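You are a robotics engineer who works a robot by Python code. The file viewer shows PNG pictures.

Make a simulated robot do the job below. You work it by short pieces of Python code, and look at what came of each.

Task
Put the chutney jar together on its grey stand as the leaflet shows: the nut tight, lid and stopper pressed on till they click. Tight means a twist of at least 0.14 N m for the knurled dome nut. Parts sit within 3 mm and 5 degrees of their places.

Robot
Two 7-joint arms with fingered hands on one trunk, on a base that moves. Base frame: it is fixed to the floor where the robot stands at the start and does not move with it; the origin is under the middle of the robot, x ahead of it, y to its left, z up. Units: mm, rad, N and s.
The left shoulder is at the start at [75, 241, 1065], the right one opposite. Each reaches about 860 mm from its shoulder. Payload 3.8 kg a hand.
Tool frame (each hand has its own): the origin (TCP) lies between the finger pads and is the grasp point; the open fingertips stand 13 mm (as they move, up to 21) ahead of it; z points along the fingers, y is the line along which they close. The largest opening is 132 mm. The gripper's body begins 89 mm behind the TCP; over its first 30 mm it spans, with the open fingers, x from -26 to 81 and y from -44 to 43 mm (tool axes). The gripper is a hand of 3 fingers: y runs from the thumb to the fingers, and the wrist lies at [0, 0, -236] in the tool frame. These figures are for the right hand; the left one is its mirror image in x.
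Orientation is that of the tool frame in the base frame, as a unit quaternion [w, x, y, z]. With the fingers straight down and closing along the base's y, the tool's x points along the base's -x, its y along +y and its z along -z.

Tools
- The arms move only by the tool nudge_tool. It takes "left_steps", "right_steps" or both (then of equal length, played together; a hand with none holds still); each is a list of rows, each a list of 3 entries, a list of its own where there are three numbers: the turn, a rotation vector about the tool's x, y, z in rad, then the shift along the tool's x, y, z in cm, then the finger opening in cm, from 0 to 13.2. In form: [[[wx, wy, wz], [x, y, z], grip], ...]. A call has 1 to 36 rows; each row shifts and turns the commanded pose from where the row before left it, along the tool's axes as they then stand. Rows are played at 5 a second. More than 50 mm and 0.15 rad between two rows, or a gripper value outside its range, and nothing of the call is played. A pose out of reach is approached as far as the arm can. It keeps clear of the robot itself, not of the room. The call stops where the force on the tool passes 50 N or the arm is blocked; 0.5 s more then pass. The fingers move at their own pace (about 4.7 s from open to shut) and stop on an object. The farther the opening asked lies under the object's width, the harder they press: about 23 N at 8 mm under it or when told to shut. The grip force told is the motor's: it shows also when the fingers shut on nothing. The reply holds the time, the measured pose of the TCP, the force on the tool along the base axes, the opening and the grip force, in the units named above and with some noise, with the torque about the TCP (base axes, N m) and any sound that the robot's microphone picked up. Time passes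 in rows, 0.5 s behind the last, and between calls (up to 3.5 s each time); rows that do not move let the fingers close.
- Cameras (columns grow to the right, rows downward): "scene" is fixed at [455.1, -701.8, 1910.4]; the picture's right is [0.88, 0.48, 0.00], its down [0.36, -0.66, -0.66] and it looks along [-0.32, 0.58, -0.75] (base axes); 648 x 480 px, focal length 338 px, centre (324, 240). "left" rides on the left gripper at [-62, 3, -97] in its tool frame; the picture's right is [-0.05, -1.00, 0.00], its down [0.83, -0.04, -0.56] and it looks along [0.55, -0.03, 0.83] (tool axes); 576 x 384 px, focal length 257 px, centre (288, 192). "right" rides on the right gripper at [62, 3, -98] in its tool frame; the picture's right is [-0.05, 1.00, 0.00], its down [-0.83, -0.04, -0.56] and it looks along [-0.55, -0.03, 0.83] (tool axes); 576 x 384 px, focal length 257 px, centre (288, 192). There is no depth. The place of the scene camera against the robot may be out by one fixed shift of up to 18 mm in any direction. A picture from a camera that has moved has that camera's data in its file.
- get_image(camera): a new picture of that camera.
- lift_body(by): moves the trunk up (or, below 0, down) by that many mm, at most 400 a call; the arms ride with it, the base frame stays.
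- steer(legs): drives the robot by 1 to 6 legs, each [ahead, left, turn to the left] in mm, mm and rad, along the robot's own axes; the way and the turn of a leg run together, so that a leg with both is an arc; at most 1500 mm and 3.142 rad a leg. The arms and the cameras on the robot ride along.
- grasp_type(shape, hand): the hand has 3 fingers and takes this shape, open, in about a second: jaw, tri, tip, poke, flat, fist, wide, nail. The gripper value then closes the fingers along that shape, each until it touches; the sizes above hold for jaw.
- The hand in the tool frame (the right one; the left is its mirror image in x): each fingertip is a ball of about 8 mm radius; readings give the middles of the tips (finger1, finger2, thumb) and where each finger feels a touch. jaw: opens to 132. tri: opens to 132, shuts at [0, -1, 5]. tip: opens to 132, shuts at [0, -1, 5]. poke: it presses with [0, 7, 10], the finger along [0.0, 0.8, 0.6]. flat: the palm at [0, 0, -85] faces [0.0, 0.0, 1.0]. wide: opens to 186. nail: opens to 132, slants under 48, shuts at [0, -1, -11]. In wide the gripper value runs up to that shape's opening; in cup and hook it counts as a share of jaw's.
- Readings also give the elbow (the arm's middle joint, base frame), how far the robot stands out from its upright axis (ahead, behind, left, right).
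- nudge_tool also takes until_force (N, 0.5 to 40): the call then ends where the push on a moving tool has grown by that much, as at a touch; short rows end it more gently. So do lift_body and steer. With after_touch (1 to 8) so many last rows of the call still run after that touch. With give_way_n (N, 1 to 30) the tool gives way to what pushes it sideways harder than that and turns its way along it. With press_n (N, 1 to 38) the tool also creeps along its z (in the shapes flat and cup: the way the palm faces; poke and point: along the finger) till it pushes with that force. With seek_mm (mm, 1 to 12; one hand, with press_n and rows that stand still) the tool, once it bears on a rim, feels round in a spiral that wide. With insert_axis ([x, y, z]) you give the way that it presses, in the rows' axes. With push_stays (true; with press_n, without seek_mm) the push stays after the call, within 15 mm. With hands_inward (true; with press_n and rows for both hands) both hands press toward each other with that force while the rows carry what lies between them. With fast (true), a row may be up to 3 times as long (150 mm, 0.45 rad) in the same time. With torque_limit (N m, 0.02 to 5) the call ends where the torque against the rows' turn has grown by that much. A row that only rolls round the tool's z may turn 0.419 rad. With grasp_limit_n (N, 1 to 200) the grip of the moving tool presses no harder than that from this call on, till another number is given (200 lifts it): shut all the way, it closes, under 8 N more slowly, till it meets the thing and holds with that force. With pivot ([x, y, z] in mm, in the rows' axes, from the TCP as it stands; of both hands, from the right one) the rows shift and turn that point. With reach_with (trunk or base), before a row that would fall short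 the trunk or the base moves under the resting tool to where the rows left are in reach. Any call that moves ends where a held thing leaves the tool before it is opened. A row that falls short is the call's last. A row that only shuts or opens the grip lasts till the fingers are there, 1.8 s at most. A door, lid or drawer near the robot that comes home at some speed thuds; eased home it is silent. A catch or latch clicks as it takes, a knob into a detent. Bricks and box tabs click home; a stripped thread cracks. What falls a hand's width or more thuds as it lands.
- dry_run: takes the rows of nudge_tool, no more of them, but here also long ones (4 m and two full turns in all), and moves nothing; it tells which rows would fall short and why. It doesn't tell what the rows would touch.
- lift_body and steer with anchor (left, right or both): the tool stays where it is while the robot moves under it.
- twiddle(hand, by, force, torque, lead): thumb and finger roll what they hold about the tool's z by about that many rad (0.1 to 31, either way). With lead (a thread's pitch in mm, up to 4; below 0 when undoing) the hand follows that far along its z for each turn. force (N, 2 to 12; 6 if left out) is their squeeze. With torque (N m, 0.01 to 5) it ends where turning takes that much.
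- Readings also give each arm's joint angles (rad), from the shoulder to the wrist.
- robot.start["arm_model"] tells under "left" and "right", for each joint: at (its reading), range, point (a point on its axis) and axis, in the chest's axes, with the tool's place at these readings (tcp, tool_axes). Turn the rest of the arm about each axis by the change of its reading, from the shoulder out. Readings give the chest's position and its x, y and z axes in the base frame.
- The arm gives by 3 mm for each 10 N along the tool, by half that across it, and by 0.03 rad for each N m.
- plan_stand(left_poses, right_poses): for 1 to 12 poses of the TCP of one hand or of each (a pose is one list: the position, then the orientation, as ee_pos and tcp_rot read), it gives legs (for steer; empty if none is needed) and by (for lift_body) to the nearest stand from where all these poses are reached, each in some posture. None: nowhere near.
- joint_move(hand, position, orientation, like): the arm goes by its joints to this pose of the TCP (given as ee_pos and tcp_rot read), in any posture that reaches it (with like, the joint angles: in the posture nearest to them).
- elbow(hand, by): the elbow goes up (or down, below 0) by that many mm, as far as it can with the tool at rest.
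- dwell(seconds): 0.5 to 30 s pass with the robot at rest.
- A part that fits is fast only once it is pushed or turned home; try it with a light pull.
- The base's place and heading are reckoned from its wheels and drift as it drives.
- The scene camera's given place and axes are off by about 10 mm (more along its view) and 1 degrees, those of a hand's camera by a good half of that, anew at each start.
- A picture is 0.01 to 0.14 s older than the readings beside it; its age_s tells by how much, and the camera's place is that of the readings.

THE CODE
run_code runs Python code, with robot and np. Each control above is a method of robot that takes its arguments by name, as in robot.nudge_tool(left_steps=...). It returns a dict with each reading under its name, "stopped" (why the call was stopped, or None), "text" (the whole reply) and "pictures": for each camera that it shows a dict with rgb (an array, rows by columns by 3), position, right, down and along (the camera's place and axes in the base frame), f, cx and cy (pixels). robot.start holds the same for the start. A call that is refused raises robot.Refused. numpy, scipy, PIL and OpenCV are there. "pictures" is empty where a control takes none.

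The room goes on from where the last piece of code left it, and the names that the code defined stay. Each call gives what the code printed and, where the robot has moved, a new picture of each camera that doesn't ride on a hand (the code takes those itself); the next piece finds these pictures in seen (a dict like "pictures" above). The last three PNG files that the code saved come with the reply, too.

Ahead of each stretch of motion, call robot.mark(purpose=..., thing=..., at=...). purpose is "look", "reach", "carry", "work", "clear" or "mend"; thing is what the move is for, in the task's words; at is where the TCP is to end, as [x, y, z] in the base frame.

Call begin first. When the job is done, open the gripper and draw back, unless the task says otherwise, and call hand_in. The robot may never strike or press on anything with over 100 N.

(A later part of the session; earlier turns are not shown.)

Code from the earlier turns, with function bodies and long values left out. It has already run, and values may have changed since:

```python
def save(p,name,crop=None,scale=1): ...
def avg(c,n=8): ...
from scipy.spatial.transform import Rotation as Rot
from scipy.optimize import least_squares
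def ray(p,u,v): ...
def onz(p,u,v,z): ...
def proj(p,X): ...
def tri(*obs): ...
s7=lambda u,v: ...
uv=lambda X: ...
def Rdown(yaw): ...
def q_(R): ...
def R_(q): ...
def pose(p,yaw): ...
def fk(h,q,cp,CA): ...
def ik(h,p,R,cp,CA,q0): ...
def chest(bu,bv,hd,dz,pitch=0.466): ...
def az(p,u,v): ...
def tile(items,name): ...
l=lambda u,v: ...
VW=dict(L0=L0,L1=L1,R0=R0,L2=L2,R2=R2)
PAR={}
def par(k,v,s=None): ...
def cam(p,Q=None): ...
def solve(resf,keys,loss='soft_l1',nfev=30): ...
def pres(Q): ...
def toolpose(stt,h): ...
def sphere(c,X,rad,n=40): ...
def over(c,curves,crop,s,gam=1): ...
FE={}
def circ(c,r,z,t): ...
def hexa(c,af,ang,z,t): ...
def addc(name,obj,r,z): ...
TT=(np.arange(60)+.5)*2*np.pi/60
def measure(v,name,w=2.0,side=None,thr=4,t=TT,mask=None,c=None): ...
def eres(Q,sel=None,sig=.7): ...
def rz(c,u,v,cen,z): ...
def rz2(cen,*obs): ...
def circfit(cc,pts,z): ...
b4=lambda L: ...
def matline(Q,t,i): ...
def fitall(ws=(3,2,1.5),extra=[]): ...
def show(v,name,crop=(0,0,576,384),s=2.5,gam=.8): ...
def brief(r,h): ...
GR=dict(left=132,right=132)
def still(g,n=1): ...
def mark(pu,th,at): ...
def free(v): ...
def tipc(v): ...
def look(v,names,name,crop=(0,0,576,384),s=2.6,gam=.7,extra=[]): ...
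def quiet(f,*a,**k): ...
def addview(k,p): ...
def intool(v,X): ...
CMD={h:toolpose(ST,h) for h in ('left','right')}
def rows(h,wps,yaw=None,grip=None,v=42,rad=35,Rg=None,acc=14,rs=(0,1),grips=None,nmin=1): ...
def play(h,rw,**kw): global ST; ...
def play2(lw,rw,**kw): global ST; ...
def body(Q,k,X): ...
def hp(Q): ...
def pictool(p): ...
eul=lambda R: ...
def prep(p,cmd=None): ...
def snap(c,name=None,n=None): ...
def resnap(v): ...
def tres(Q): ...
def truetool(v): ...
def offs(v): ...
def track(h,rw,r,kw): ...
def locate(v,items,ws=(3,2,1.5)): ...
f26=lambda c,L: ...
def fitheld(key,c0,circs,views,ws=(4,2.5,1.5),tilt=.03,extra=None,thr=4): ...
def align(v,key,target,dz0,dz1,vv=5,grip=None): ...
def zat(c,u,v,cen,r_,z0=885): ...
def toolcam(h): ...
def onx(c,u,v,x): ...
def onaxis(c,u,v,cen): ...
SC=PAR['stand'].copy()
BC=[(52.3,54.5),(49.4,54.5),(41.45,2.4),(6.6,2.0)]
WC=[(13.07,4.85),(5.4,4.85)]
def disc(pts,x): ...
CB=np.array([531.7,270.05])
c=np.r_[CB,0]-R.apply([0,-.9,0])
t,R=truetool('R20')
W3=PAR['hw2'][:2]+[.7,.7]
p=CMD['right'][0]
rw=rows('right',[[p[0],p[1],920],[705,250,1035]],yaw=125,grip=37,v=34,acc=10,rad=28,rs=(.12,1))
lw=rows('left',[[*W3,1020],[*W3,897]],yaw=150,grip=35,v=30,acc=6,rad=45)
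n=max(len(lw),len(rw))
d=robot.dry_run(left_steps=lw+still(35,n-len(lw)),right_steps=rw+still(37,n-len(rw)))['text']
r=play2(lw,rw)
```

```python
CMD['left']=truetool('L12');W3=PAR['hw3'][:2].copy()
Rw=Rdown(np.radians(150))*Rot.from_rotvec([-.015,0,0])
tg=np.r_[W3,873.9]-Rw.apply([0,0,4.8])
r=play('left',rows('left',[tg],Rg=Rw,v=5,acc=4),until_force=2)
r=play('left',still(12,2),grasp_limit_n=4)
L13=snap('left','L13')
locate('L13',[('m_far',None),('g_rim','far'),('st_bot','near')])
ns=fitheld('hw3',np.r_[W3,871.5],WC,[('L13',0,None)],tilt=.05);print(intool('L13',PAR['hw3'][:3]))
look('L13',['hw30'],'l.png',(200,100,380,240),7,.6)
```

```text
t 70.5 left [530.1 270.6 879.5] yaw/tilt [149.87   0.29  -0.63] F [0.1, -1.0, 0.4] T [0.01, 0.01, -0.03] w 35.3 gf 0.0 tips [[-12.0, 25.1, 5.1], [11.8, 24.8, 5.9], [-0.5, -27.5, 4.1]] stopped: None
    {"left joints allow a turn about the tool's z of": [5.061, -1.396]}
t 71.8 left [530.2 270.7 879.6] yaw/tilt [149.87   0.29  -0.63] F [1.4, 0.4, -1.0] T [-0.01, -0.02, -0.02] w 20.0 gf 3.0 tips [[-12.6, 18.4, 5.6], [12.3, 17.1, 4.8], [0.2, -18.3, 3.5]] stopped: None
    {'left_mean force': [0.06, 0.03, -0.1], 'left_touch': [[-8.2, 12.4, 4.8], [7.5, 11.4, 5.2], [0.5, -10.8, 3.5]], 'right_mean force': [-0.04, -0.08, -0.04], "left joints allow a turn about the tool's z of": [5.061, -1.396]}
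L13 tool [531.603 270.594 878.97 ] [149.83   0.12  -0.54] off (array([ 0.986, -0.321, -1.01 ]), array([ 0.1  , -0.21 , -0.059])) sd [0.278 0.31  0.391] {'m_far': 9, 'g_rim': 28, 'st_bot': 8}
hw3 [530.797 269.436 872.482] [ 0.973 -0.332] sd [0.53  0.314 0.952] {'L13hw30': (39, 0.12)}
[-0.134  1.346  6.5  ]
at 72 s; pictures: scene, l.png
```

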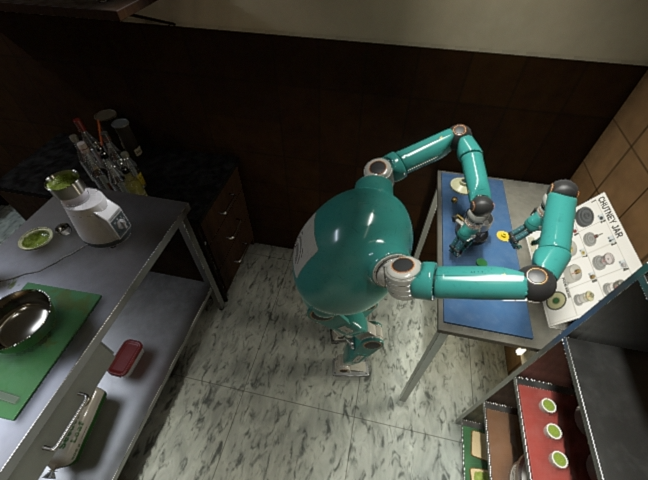

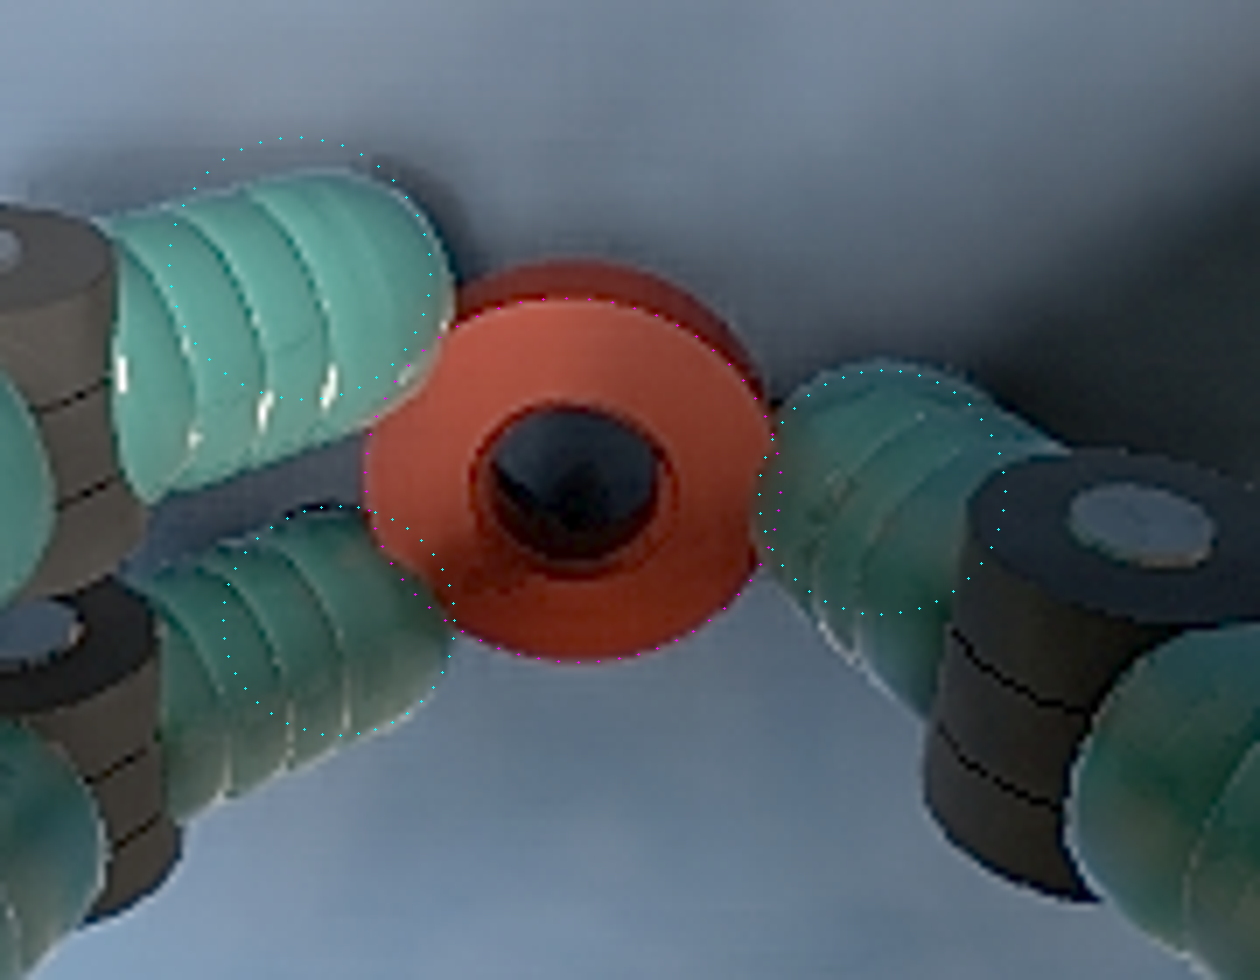

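```python
p,R=CMD['left'];c=np.r_[SC,0]-R.apply([0,1.3,6])
mark('carry','red washer',[*SC,943])
r=play('left',rows('left',[[p[0],p[1],998],[c[0],c[1],998],[c[0],c[1],958]],v=28,acc=6,rad=25))
L14=snap('left','L14');VW['Rx']=resnap('R22')
locate('L14',[('m_far',None),('g_rim','far'),('y_rim',None),('st_rim','near')])
t,R=truetool('L14')
ns=fitheld('hw3',t+R.apply([0,1.3,6.5]),WC,[('L14',0,None)],tilt=.05);print(intool('L14',PAR['hw3'][:3]))
fitheld('hb',np.r_[PAR['stand'],910.8],BC,[('L14',i,None) for i in range(3)],tilt=.01,ws=(3,2,1.5))
look('L14',['hw30','hb0','hb1','hb2','m_far','g_rim','y_rim'],'l.png',extra=[circ(SC,3,944,TT)])
look('L14',['hw30'],'a.png',(245,130,325,205),12,.5,extra=[circ(SC,3,944,TT)])
save(over(cam(VW['Rx']),[FE['hw30'](PAR,TT),circ(SC,3,944,TT)],(275,255,400,345),9,.5),'r.png')
```

```text
t 75.2 left [552.1 402.5 957.6] yaw/tilt [149.87   0.29  -0.63] F [-0.2, 0.4, -0.7] T [-0.01, -0.03, 0.0] w 20.2 gf 3.9 tips [[-12.6, 18.4, 5.6], [12.3, 17.1, 4.8], [0.2, -18.3, 3.5]] stopped: None
    {'left_touch': [[-7.5, 12.1, 5.0], [6.6, 12.3, 5.1], [1.0, -10.9, 4.0]], "left joints allow a turn about the tool's z of": [4.712, -1.396]}
L14 tool [551.33  402.444 959.059] [149.78   0.36  -0.65] off (array([-0.475, -0.176,  1.09 ]), array([-0.   ,  0.005, -0.084])) sd [0.485 0.372 0.339] {'m_far': 36, 'g_rim': 20, 'y_rim': 14, 'st_rim': 0}
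hw3 [550.086 401.629 953.44 ] [1.054 0.062] sd [0.448 0.332 0.852] {'L14hw30': (41, 0.15)}
[-0.666  1.257  5.636]
hb [549.685 401.371 913.437] [ 0.009 -0.057] sd [0.072 0.071 0.081] {'L14hb0': (45, 0.12), 'L14hb1': (45, 0.13), 'L14hb2': (39, 0.17)}
at 75 s; pictures: scene, l.png, a.png, r.png
```

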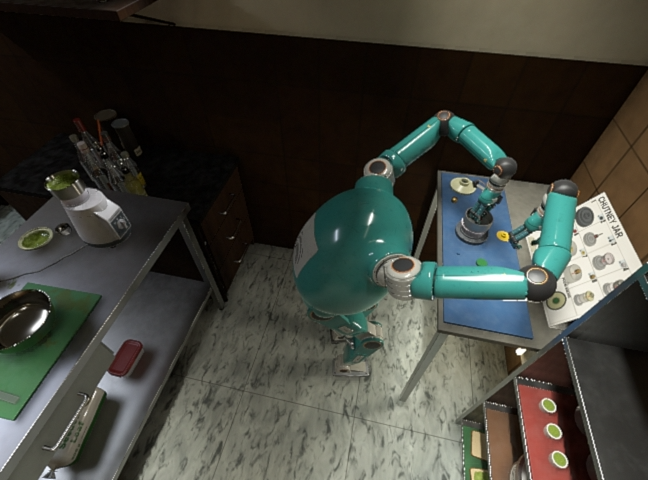

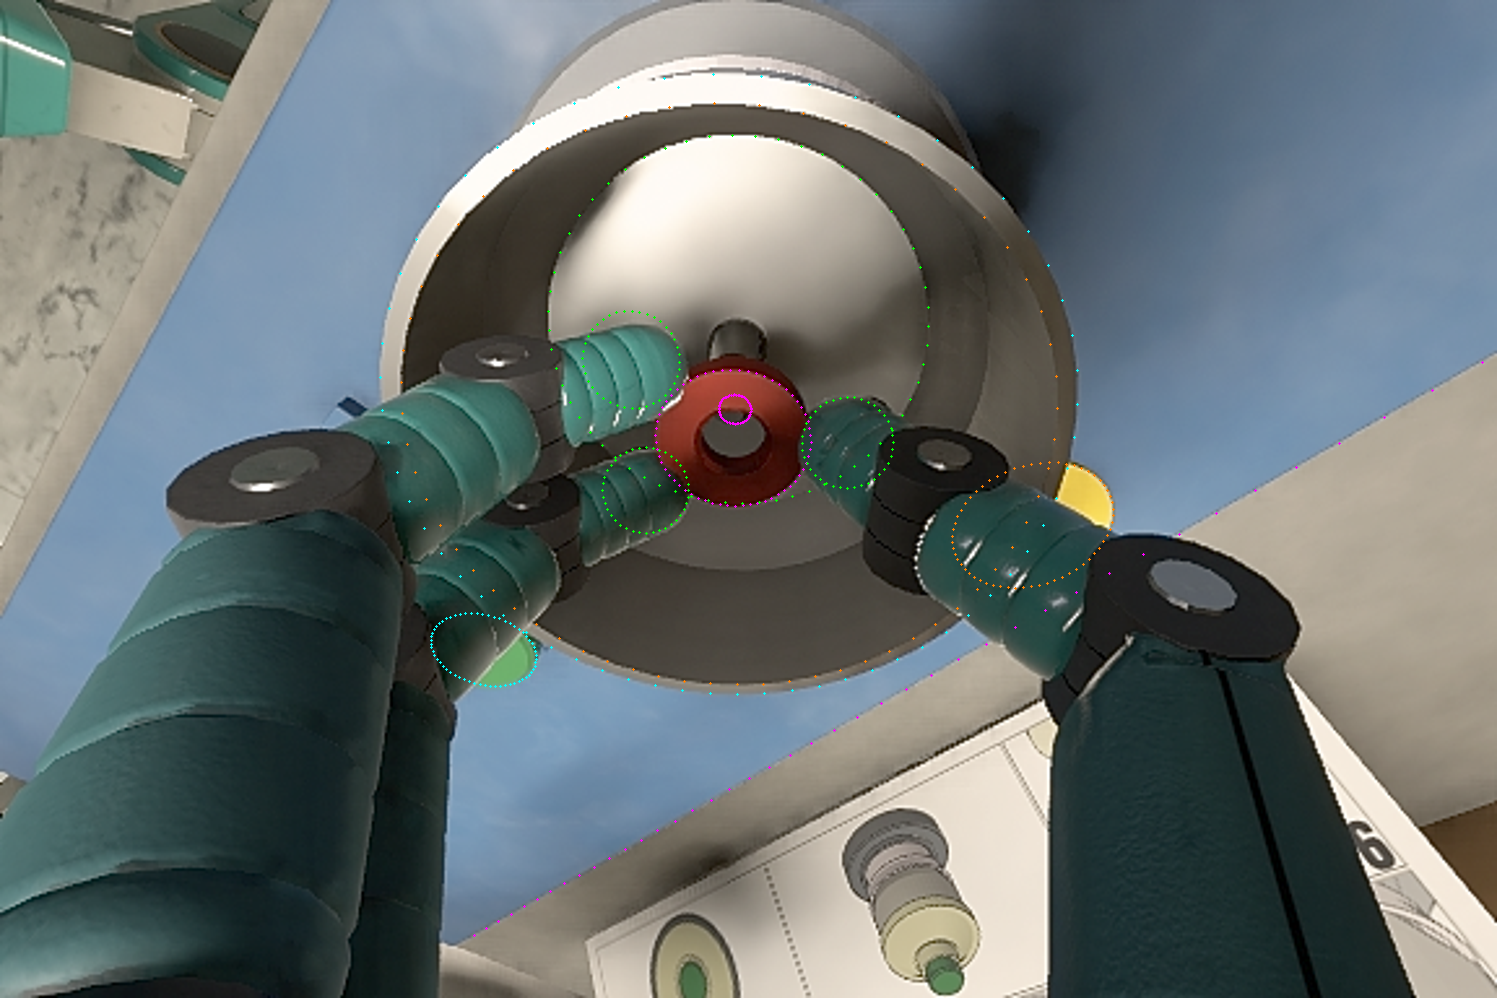

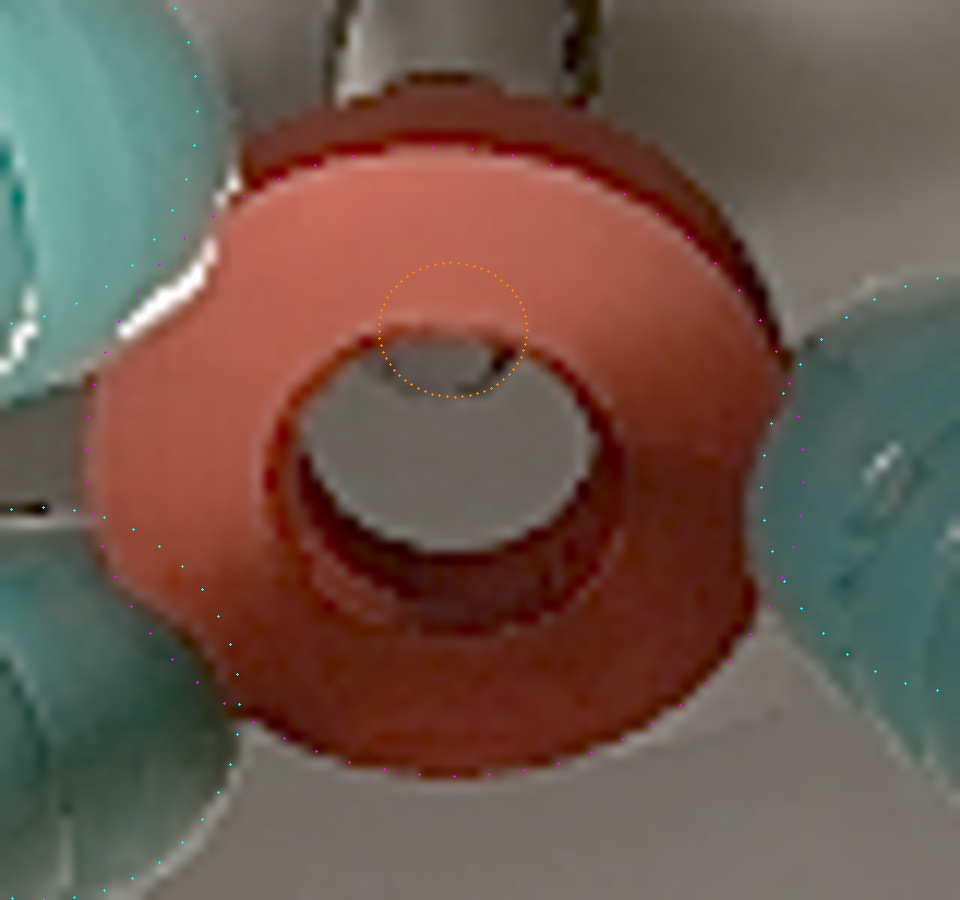

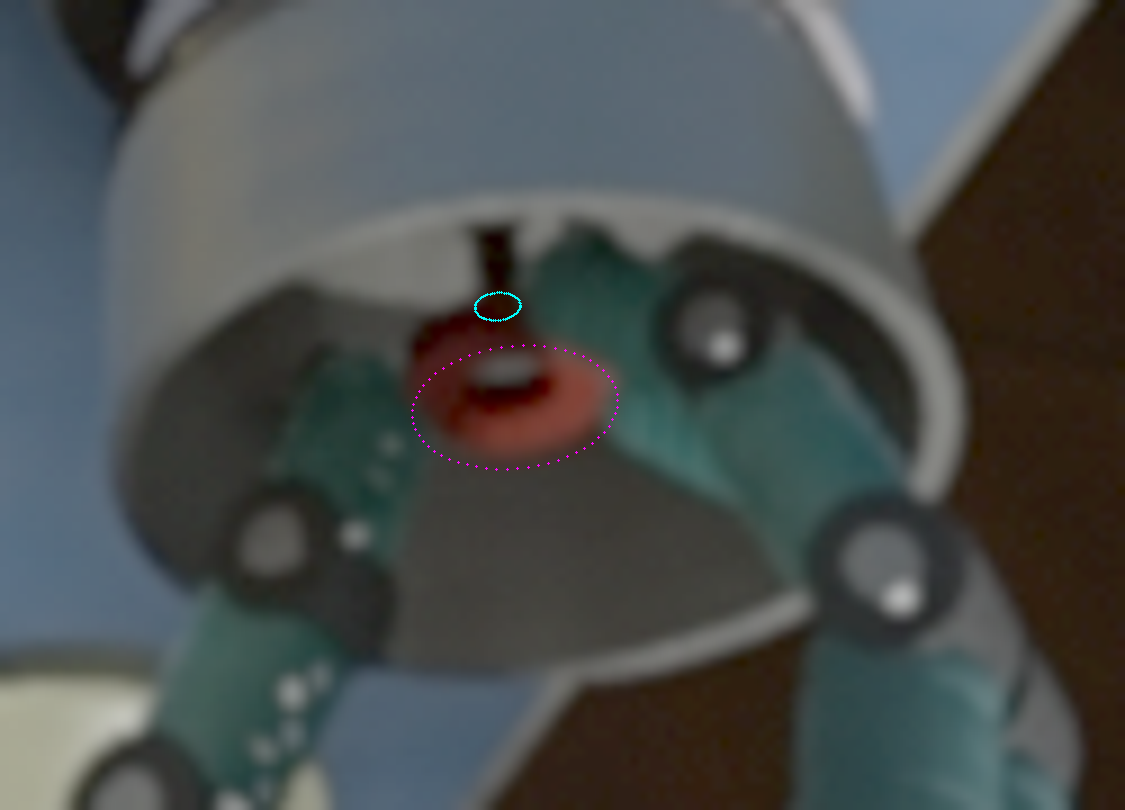

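```python
PAR['hw3'][3:]=0
r=play('left',align('L14','hw3',PAR['hw3'][:2]+[.1,-.55],3,14.3,vv=3),until_force=2.5)
L15=snap('left','L15')
save(over(cam(L15),[],(200,100,380,240),5,.6),'a.png')
assert r['left_ee_pos'][2]<947
mark('clear','red washer',[*SC,990])
r=play('left',still(28))
L16=snap('left','L16')
save(over(cam(L16),[circ(SC,13.07,918,TT),circ(SC,3,944,TT)],(0,0,576,384),2.6,.7),'l.png')
```

```text
shift [ 0.1  -0.55  0.  ]
t 76.8 left [552.6 402.3 943.9] yaw/tilt [149.87   0.29  -0.63] F [0.5, 0.5, 0.1] T [-0.03, -0.03, 0.01] w 20.2 gf 3.8 tips [[-12.6, 18.4, 5.6], [12.3, 17.1, 4.8], [0.2, -18.3, 3.5]] stopped: None
    {'left_touch': [[-8.0, 12.8, 5.1], [7.4, 12.5, 5.0], [0.5, -10.9, 3.6]], "left joints allow a turn about the tool's z of": [4.712, -1.396]}
t 77.8 left [552.7 402.4 944. ] yaw/tilt [149.87   0.29  -0.63] F [0.3, -0.6, 0.1] T [0.0, 0.02, 0.01] w 26.9 gf 0.1 tips [[-11.5, 21.9, 4.6], [11.8, 20.7, 4.7], [0.2, -22.7, 3.4]] stopped: None
    {'left_mean force': [0.24, 0.21, -0.01], 'left_touch': [[-13.9, 49.1, -20.7], [12.7, 48.7, -21.1], [0.1, -48.4, -22.2]], 'right_mean force': [0.05, 0.18, -0.21], "left joints allow a turn about the tool's z of": [4.712, -1.396]}
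at 78 s; pictures: scene, a.png, l.png
```

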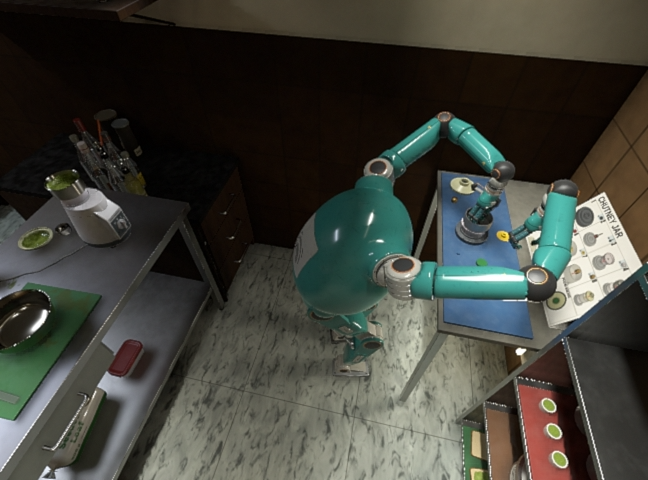

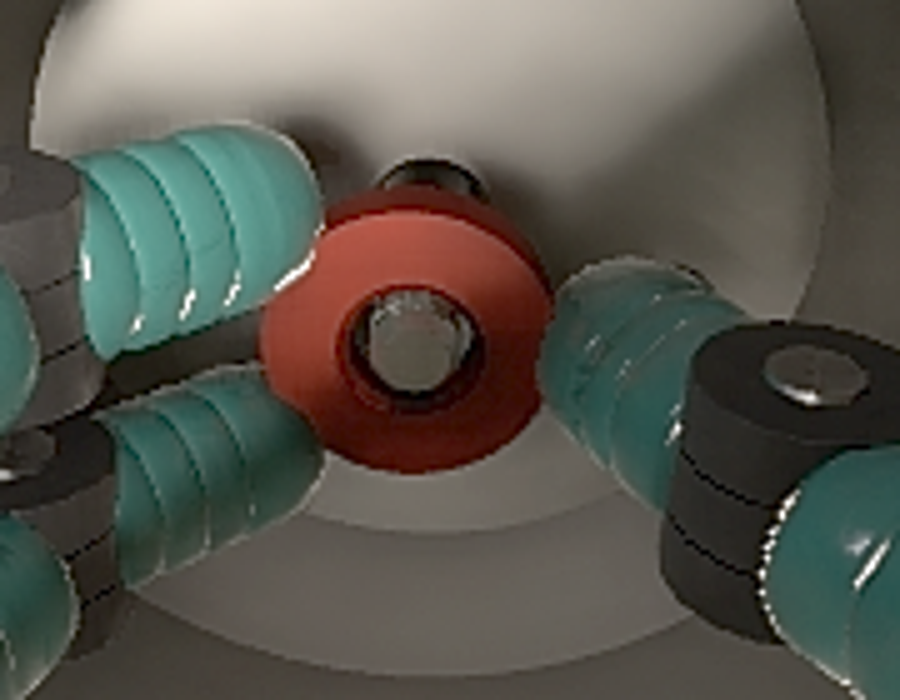

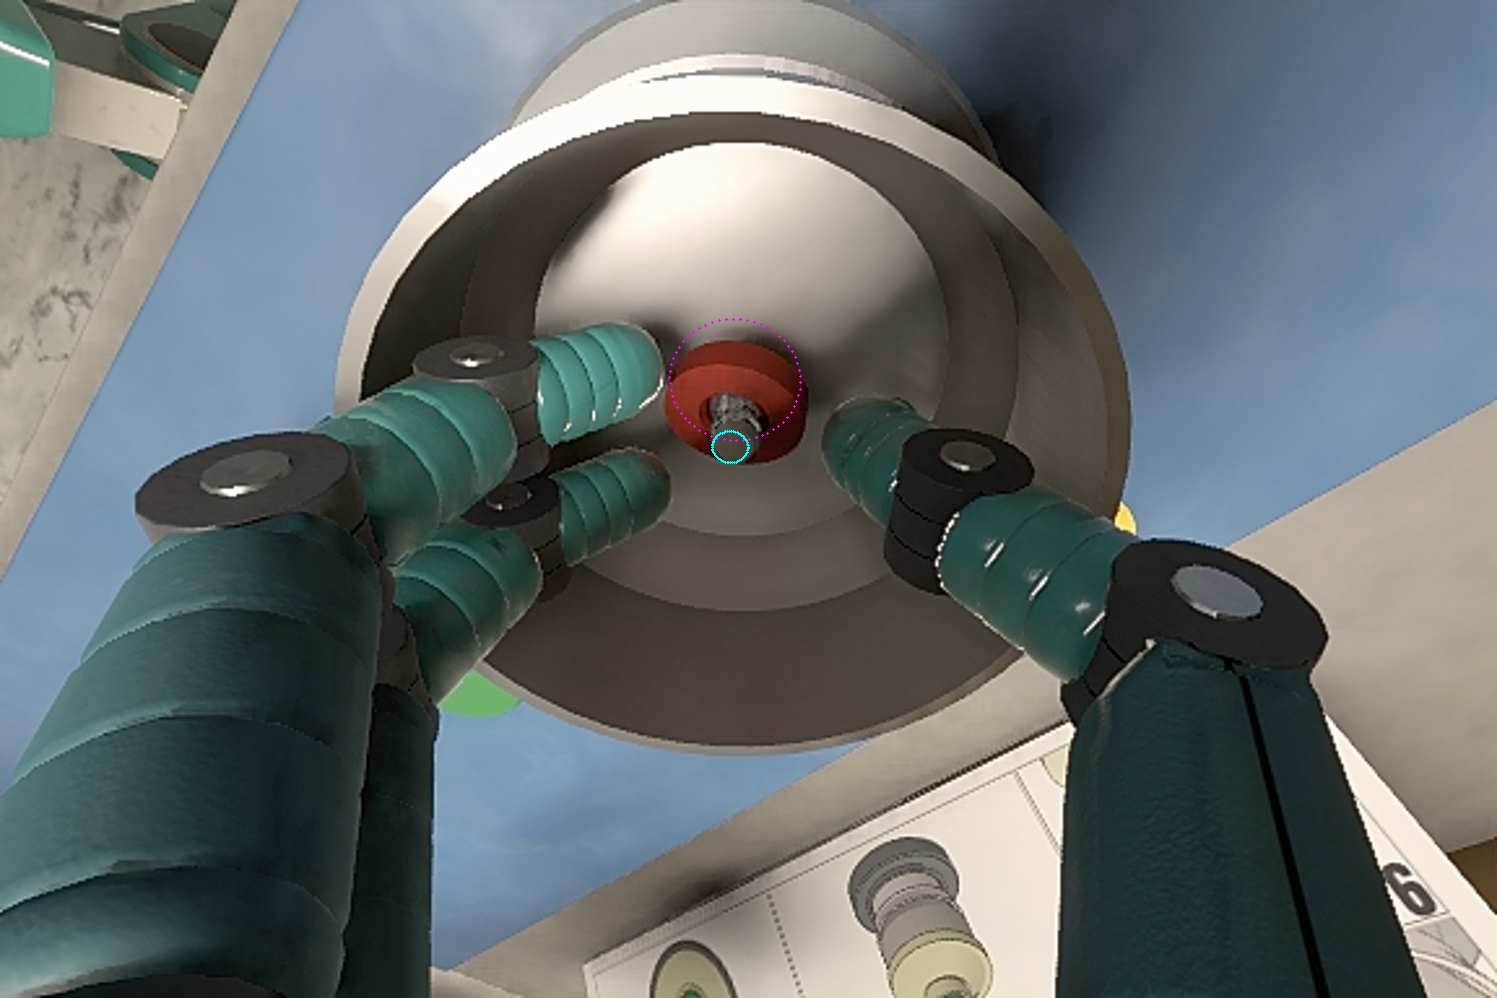

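```python
L17=snap('left','L17');VW['Rx']=resnap('R22')
locate('L17',[('m_far',None),('g_rim','far'),('y_rim',None)])
fitheld('hb',np.r_[PAR['stand'],911],BC,[('L17',i,None) for i in range(3)],tilt=.01,ws=(4,3,2,1.5))
save(over(cam(L17),[circ(SC,3,944,TT)],(245,120,325,195),13,.45),'a.png')
save(over(cam(VW['Rx']),[circ(SC,3,944,TT)],(275,255,400,345),9,.5),'r.png')
```

```text
L17 tool [551.458 401.595 943.945] [149.74   0.33  -0.7 ] off (array([-0.393, -0.947, -0.061]), array([-0.028, -0.002, -0.116])) sd [0.534 0.351 0.303] {'m_far': 33, 'g_rim': 24, 'y_rim': 7}
hb [550.129 401.524 912.614] [-0.032 -0.055] sd [0.061 0.06  0.064] {'L17hb0': (47, 0.1), 'L17hb1': (47, 0.13), 'L17hb2': (41, 0.13)}
at 78 s; pictures: a.png, r.png
```

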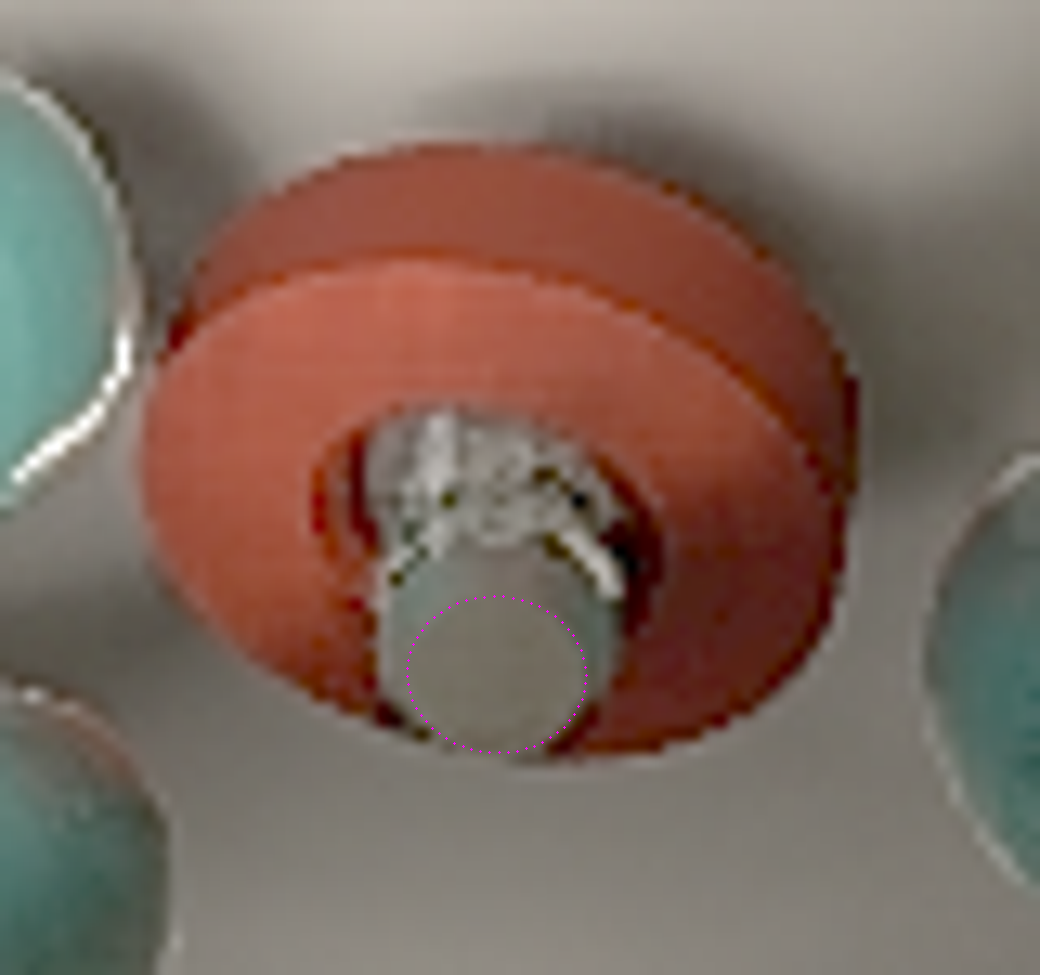

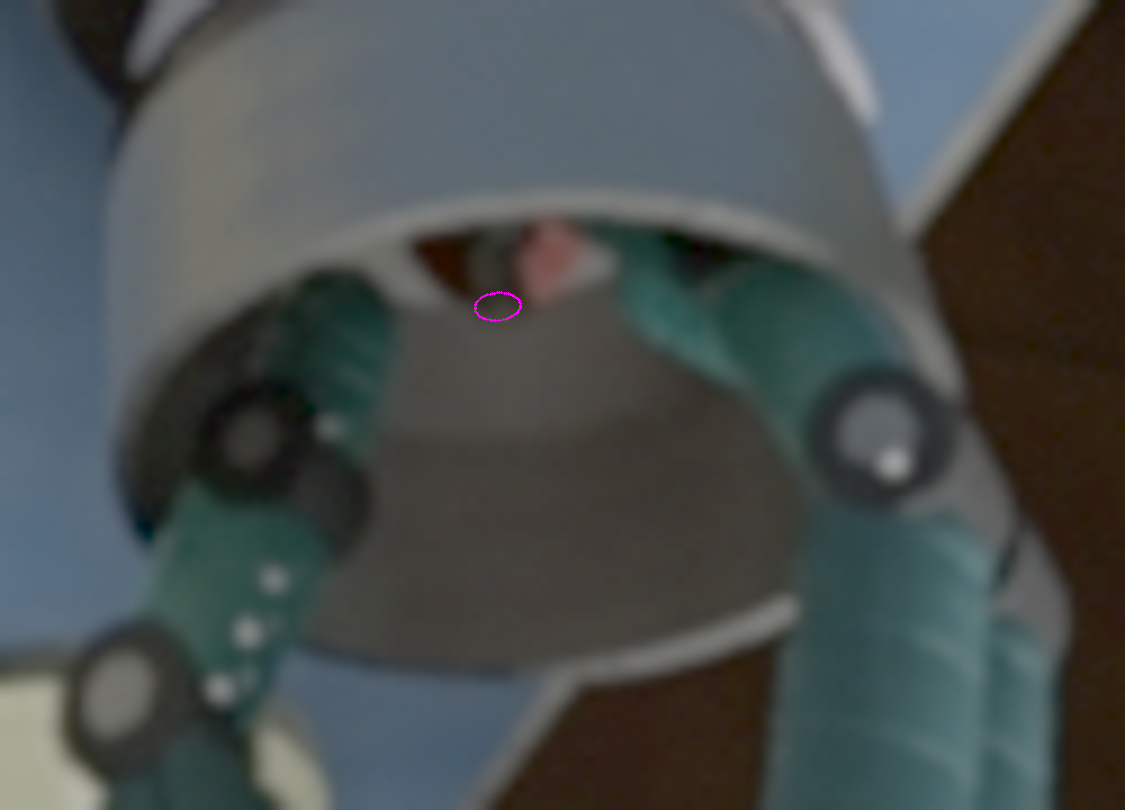

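```python
c17=cam(L17)
pts=np.array([(140,450),(200,335),(410,258),(660,325),(800,450),(840,560),(780,690),(580,765),(370,715),(220,625)])/13+[245,120]
def fr(x):
    R=Rot.from_rotvec([x[3],x[4],0]);n=R.apply([0,0,1]);o=[]
    for u,v in pts:
        d=ray(c17,u,v);X=c17['position']+d*((x[:3]-c17['position'])@n)/(d@n);o.append((np.linalg.norm(X-x[:3])-13.07)/.15)
    m=x[:3]-2.5*n
    return np.r_[o,(m[:2]-[550.7,400.9])/.7]
t,R=truetool('L17');a=R.apply([0,-.4,0])
for sg in (1,-1):
    s=least_squares(fr,np.r_[SC,934,sg*a[:2]]);n=Rot.from_rotvec([s.x[3],s.x[4],0]).apply([0,0,1])
    print(s.x[:3],s.cost,'tilt',np.degrees(np.arccos(n[2])),'n tool',R.inv().apply(n),'c tool',intool('L17',s.x[:3]))
print(intool('L17',[550.7,400.9,944]))
```

```text
[551.32  399.854 931.532] 5.322780739923034 tilt 22.639950494607486 n tool [ 0.346  0.184 -0.92 ] c tool [ 0.744  1.406 12.434]
[551.32  399.854 931.532] 5.322780739921966 tilt 22.63995063141476 n tool [ 0.346  0.184 -0.92 ] c tool [ 0.744  1.406 12.434]
[-0.304  0.983 -0.042]
at 78 s; pictures: none, as the robot has not moved
```

```python
mark('mend','red washer',[*SC,944])
Z=[0,0,0]
r=play('left',[[Z,[0,0,-.55],2.6],[Z,[0,0,-.05],1.0],[Z,[-.15,.05,0],1.0],[Z,[-.3,.1,0],1.0],[Z,[-.25,.05,0],1.0],[Z,[0,0,.2],1.0],[Z,[-.03,-.04,.15],1.0],[Z,[-.05,-.07,.15],1.0],[Z,[-.05,-.07,.13],1.0]],until_force=4)
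L18=snap('left','L18')
locate('L18',[('m_far',None),('g_rim','far'),('hb0',None),('hb1',None),('hb2',None)])
look('L18',[],'l.png',(180,90,400,250),6,.5,extra=[circ(SC,13.07,919,TT),circ(SC,3,944,TT)])
```

```text
t 80.5 left [546.3 404.9 944.5] yaw/tilt [149.87   0.29  -0.63] F [0.0, -1.3, 1.1] T [-0.04, -0.02, 0.0] w 10.1 gf 0.0 tips [[-12.0, 12.9, 4.7], [11.9, 13.3, 4.9], [-0.6, -13.3, 4.8]] stopped: None
    {"left joints allow a turn about the tool's z of": [4.712, -1.396]}
L18 tool [545.112 406.15  944.123] [149.92   0.34  -0.56] off (array([-0.166,  0.644, -0.248]), array([0.084, 0.029, 0.066])) sd [0.139 0.102 0.067] {'m_far': 33, 'g_rim': 10, 'hb0': 46, 'hb1': 44, 'hb2': 39}
at 81 s; pictures: scene, l.png
```

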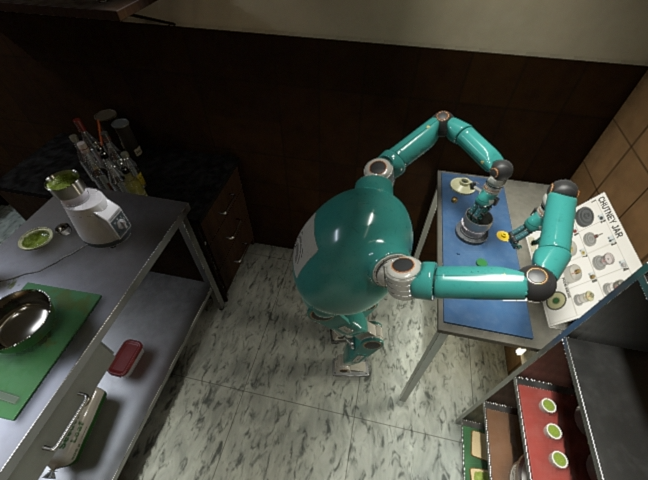

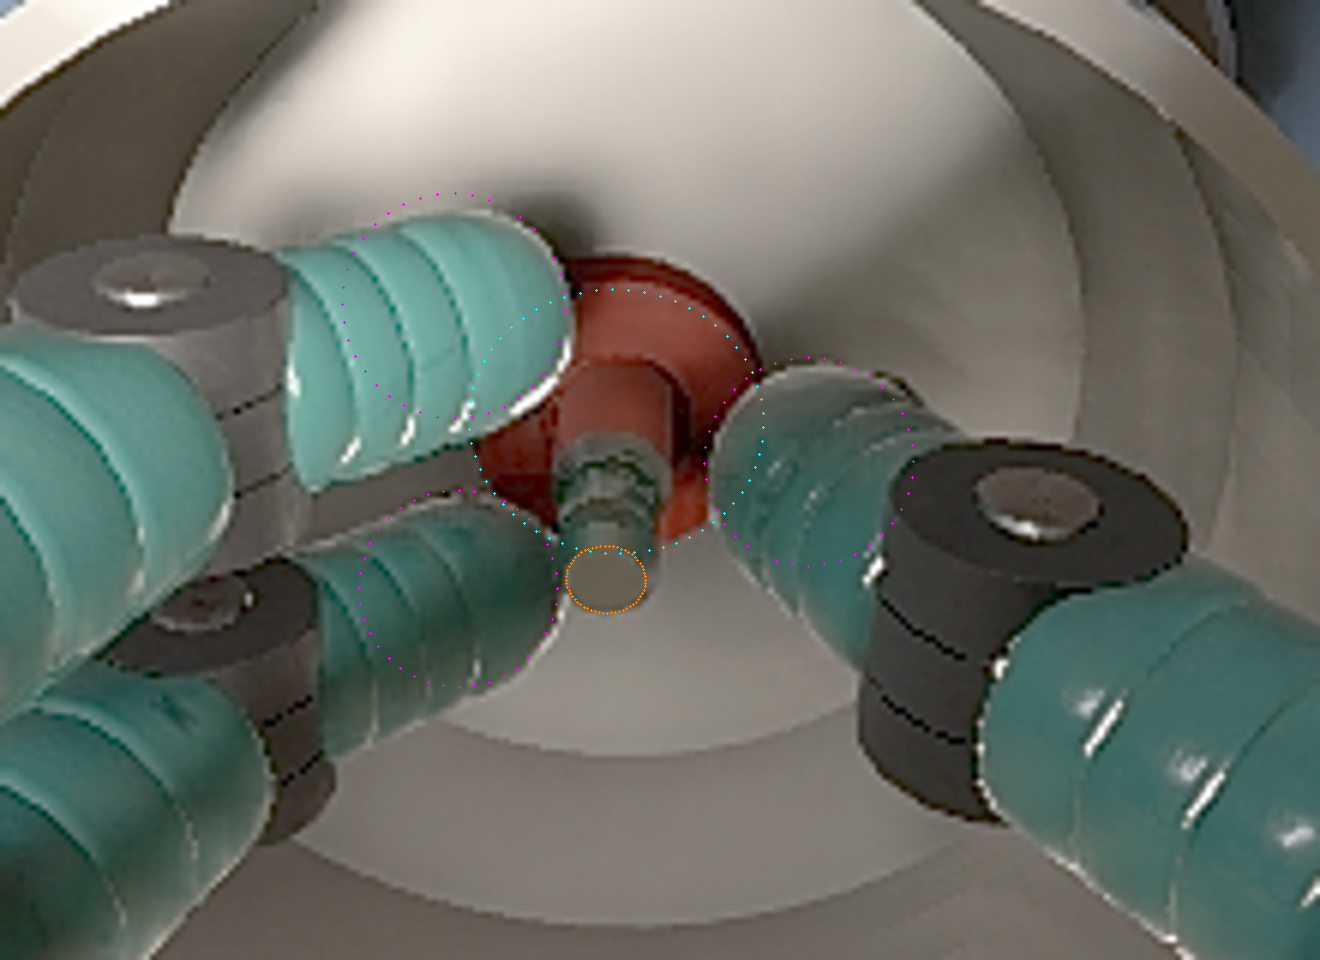

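```python
ns=fitheld('hw4',np.r_[SC,913.5],WC,[('L18',0,None)],tilt=.05,extra=lambda Q:(Q['hw4'][:2]-SC)/.5)
CMD['left']=truetool('L18');p=CMD['left'][0];YL=PAR['yel'].copy()
Rw=Rdown(np.radians(115))*Rot.from_rotvec([-.012,0,0])
mark('reach','yellow blade',[*YL,881])
r=play('left',rows('left',[[p[0]+2,p[1]-2,1003],[*YL,1003],[*YL,897]],Rg=Rw,v=32,acc=8,rad=24,rs=(.12,.85),grips=lambda f:10 if f<.08 else 31))
L19=snap('left','L19')
locate('L19',[('m_far',None),('g_rim','far'),('y_rim',None),('st_bot','near')])
look('L19',['y_rim','m_far','g_rim','st_bot'],'l.png')
look('L19',['y_rim'],'a.png',(220,85,355,210),8,.9,extra=[circ(YL,10.5,875,TT)])
print(intool('L19',np.r_[YL,875]))
```

```text
hw4 [550.097 401.522 914.537] [-2.986  1.557] sd [0.456 0.337 0.939] {'L18hw40': (30, 0.45)}
t 83.5 left [671.9 449.8 895.9] yaw/tilt [115.01   0.62  -0.55] F [-0.1, 0.3, -0.2] T [-0.04, 0.03, -0.02] w 30.5 gf 0.0 tips [[-11.6, 24.1, 4.6], [12.2, 22.4, 4.6], [-0.4, -24.9, 4.5]] stopped: None
    {"left joints allow a turn about the tool's z of": [3.665, -2.269]}
L19 tool [672.474 449.536 897.03 ] [114.85   0.65  -0.51] off (array([ 0.715, -0.84 ,  0.555]), array([-0.001, -0.042, -0.134])) sd [0.274 0.248 0.218] {'m_far': 14, 'g_rim': 0, 'y_rim': 49, 'st_bot': 10}
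[-1.095 -0.42  22.023]
at 84 s; pictures: scene, l.png, a.png
```

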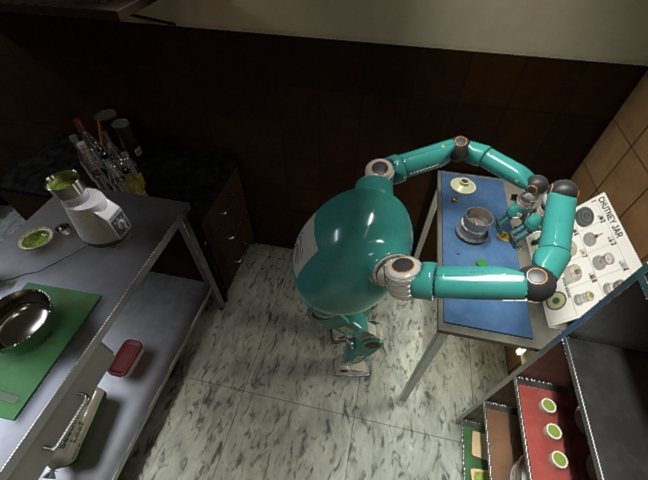

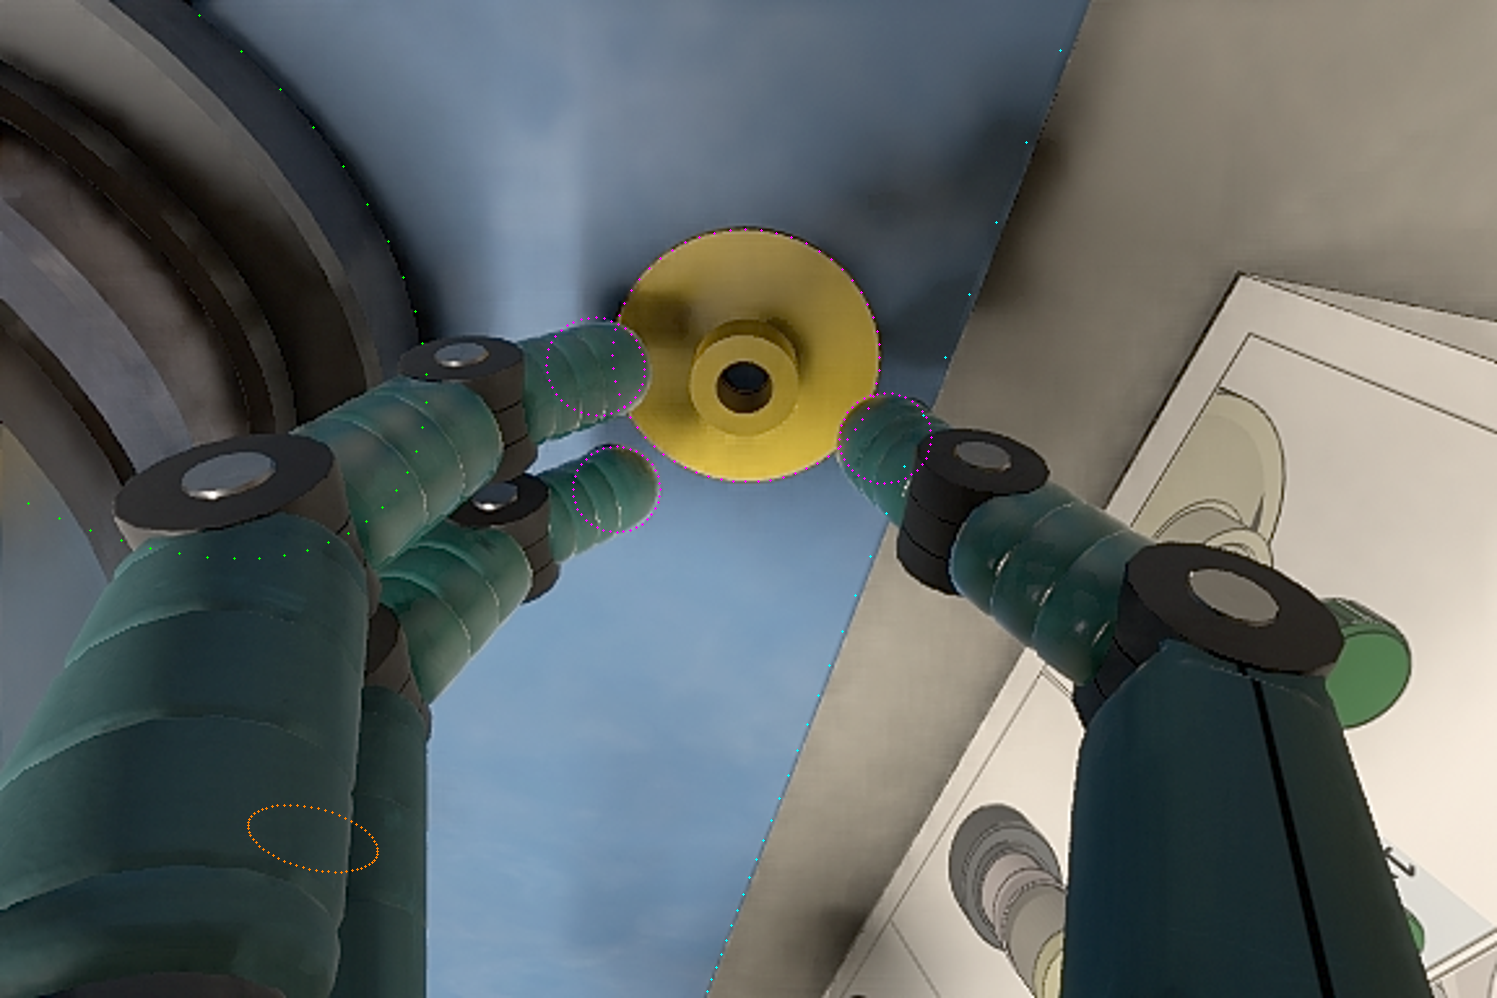

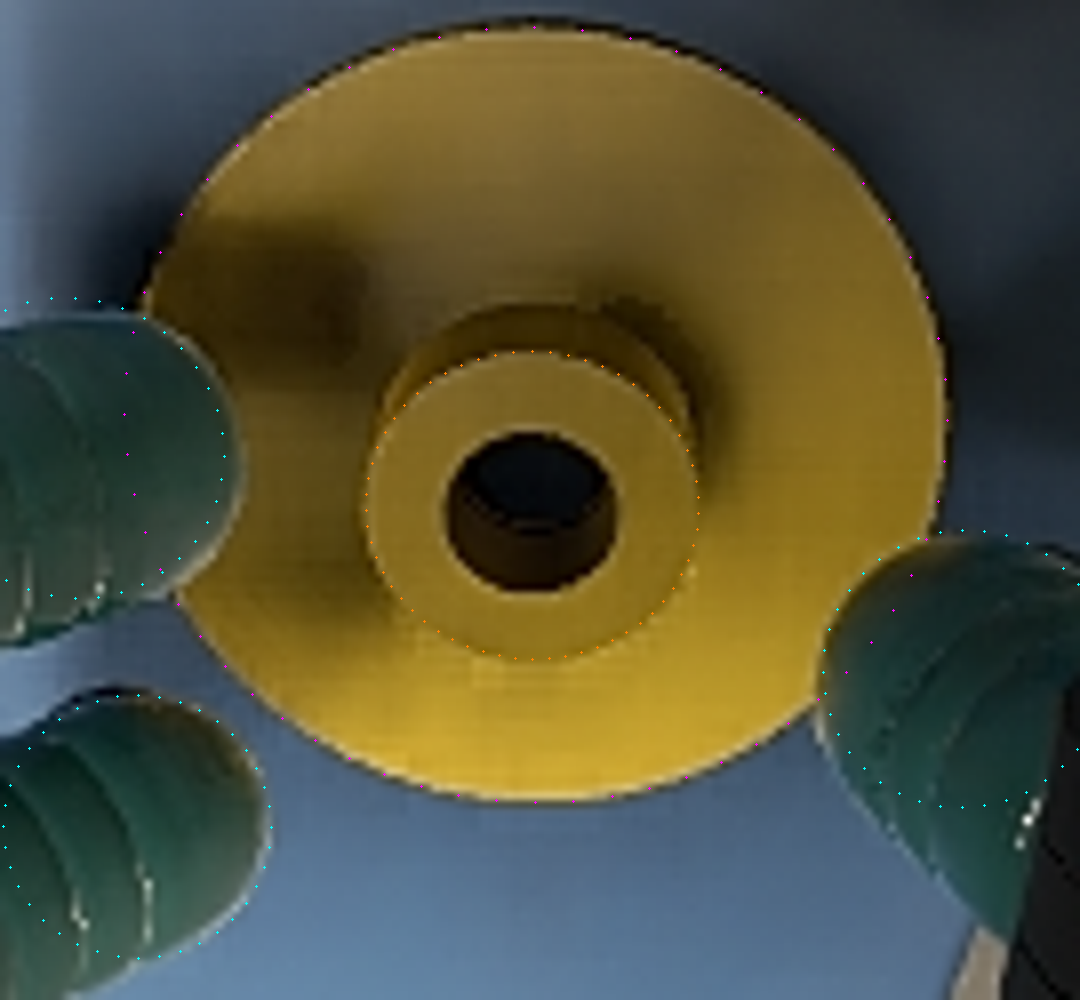

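```python
t,R=CMD['left']=truetool('L19')
tg=np.r_[YL,875]-R.apply([0,1.0,5.0])
r=play('left',rows('left',[tg],grip=26,v=6,acc=4)+still(26,2),until_force=2)
r=play('left',still(6,2),grasp_limit_n=4,press_n=1.5)
L20=snap('left','L20')
locate('L20',[('m_far',None),('y_rim',None),('st_bot','near')])
look('L20',['y_rim'],'a.png',(200,90,380,235),6,.9,extra=[circ(YL,10.5,875,TT)])
print(intool('L20',np.r_[YL,875]))
```

```text
t 85.1 left [673.  451.1 879.5] yaw/tilt [115.01   0.69  -0.65] F [0.4, 0.5, 1.1] T [0.03, 0.03, 0.01] w 25.6 gf 0.0 tips [[-12.0, 20.8, 5.8], [12.0, 21.2, 5.0], [0.1, -21.9, 4.3]] stopped: None
    {'left_mean force': [-0.14, -0.06, 1.0], 'left_touch': [None, None, [0.9, -25.3, 15.0]], 'right_mean force': [0.1, 0.32, -0.08], "left joints allow a turn about the tool's z of": [3.665, -2.269]}
t 86.5 left [672.9 451.1 879.6] yaw/tilt [115.01   0.62  -0.55] F [-0.1, 0.6, 1.4] T [-0.02, -0.02, -0.02] w 11.3 gf 2.8 tips [[-11.6, 13.6, 4.5], [12.1, 12.9, 5.3], [0.2, -15.7, 4.3]] stopped: None
    {'left_mean force': [-0.04, 0.22, 1.39], 'left_touch': [[-7.2, 9.4, 5.6], [7.4, 9.7, 6.3], [0.5, -11.3, 8.5]], 'right_mean force': [0.35, -0.08, 0.03], "left joints allow a turn about the tool's z of": [3.665, -2.269]}
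L20 tool [672.624 451.095 879.978] [114.8    0.79  -0.54] off (array([ 0.034, -0.588,  0.122]), array([ 0.021,  0.102, -0.194])) sd [0.291 0.23  0.198] {'m_far': 18, 'y_rim': 39, 'st_bot': 8}
[0.319 0.598 4.99 ]
at 87 s; pictures: scene, a.png
```

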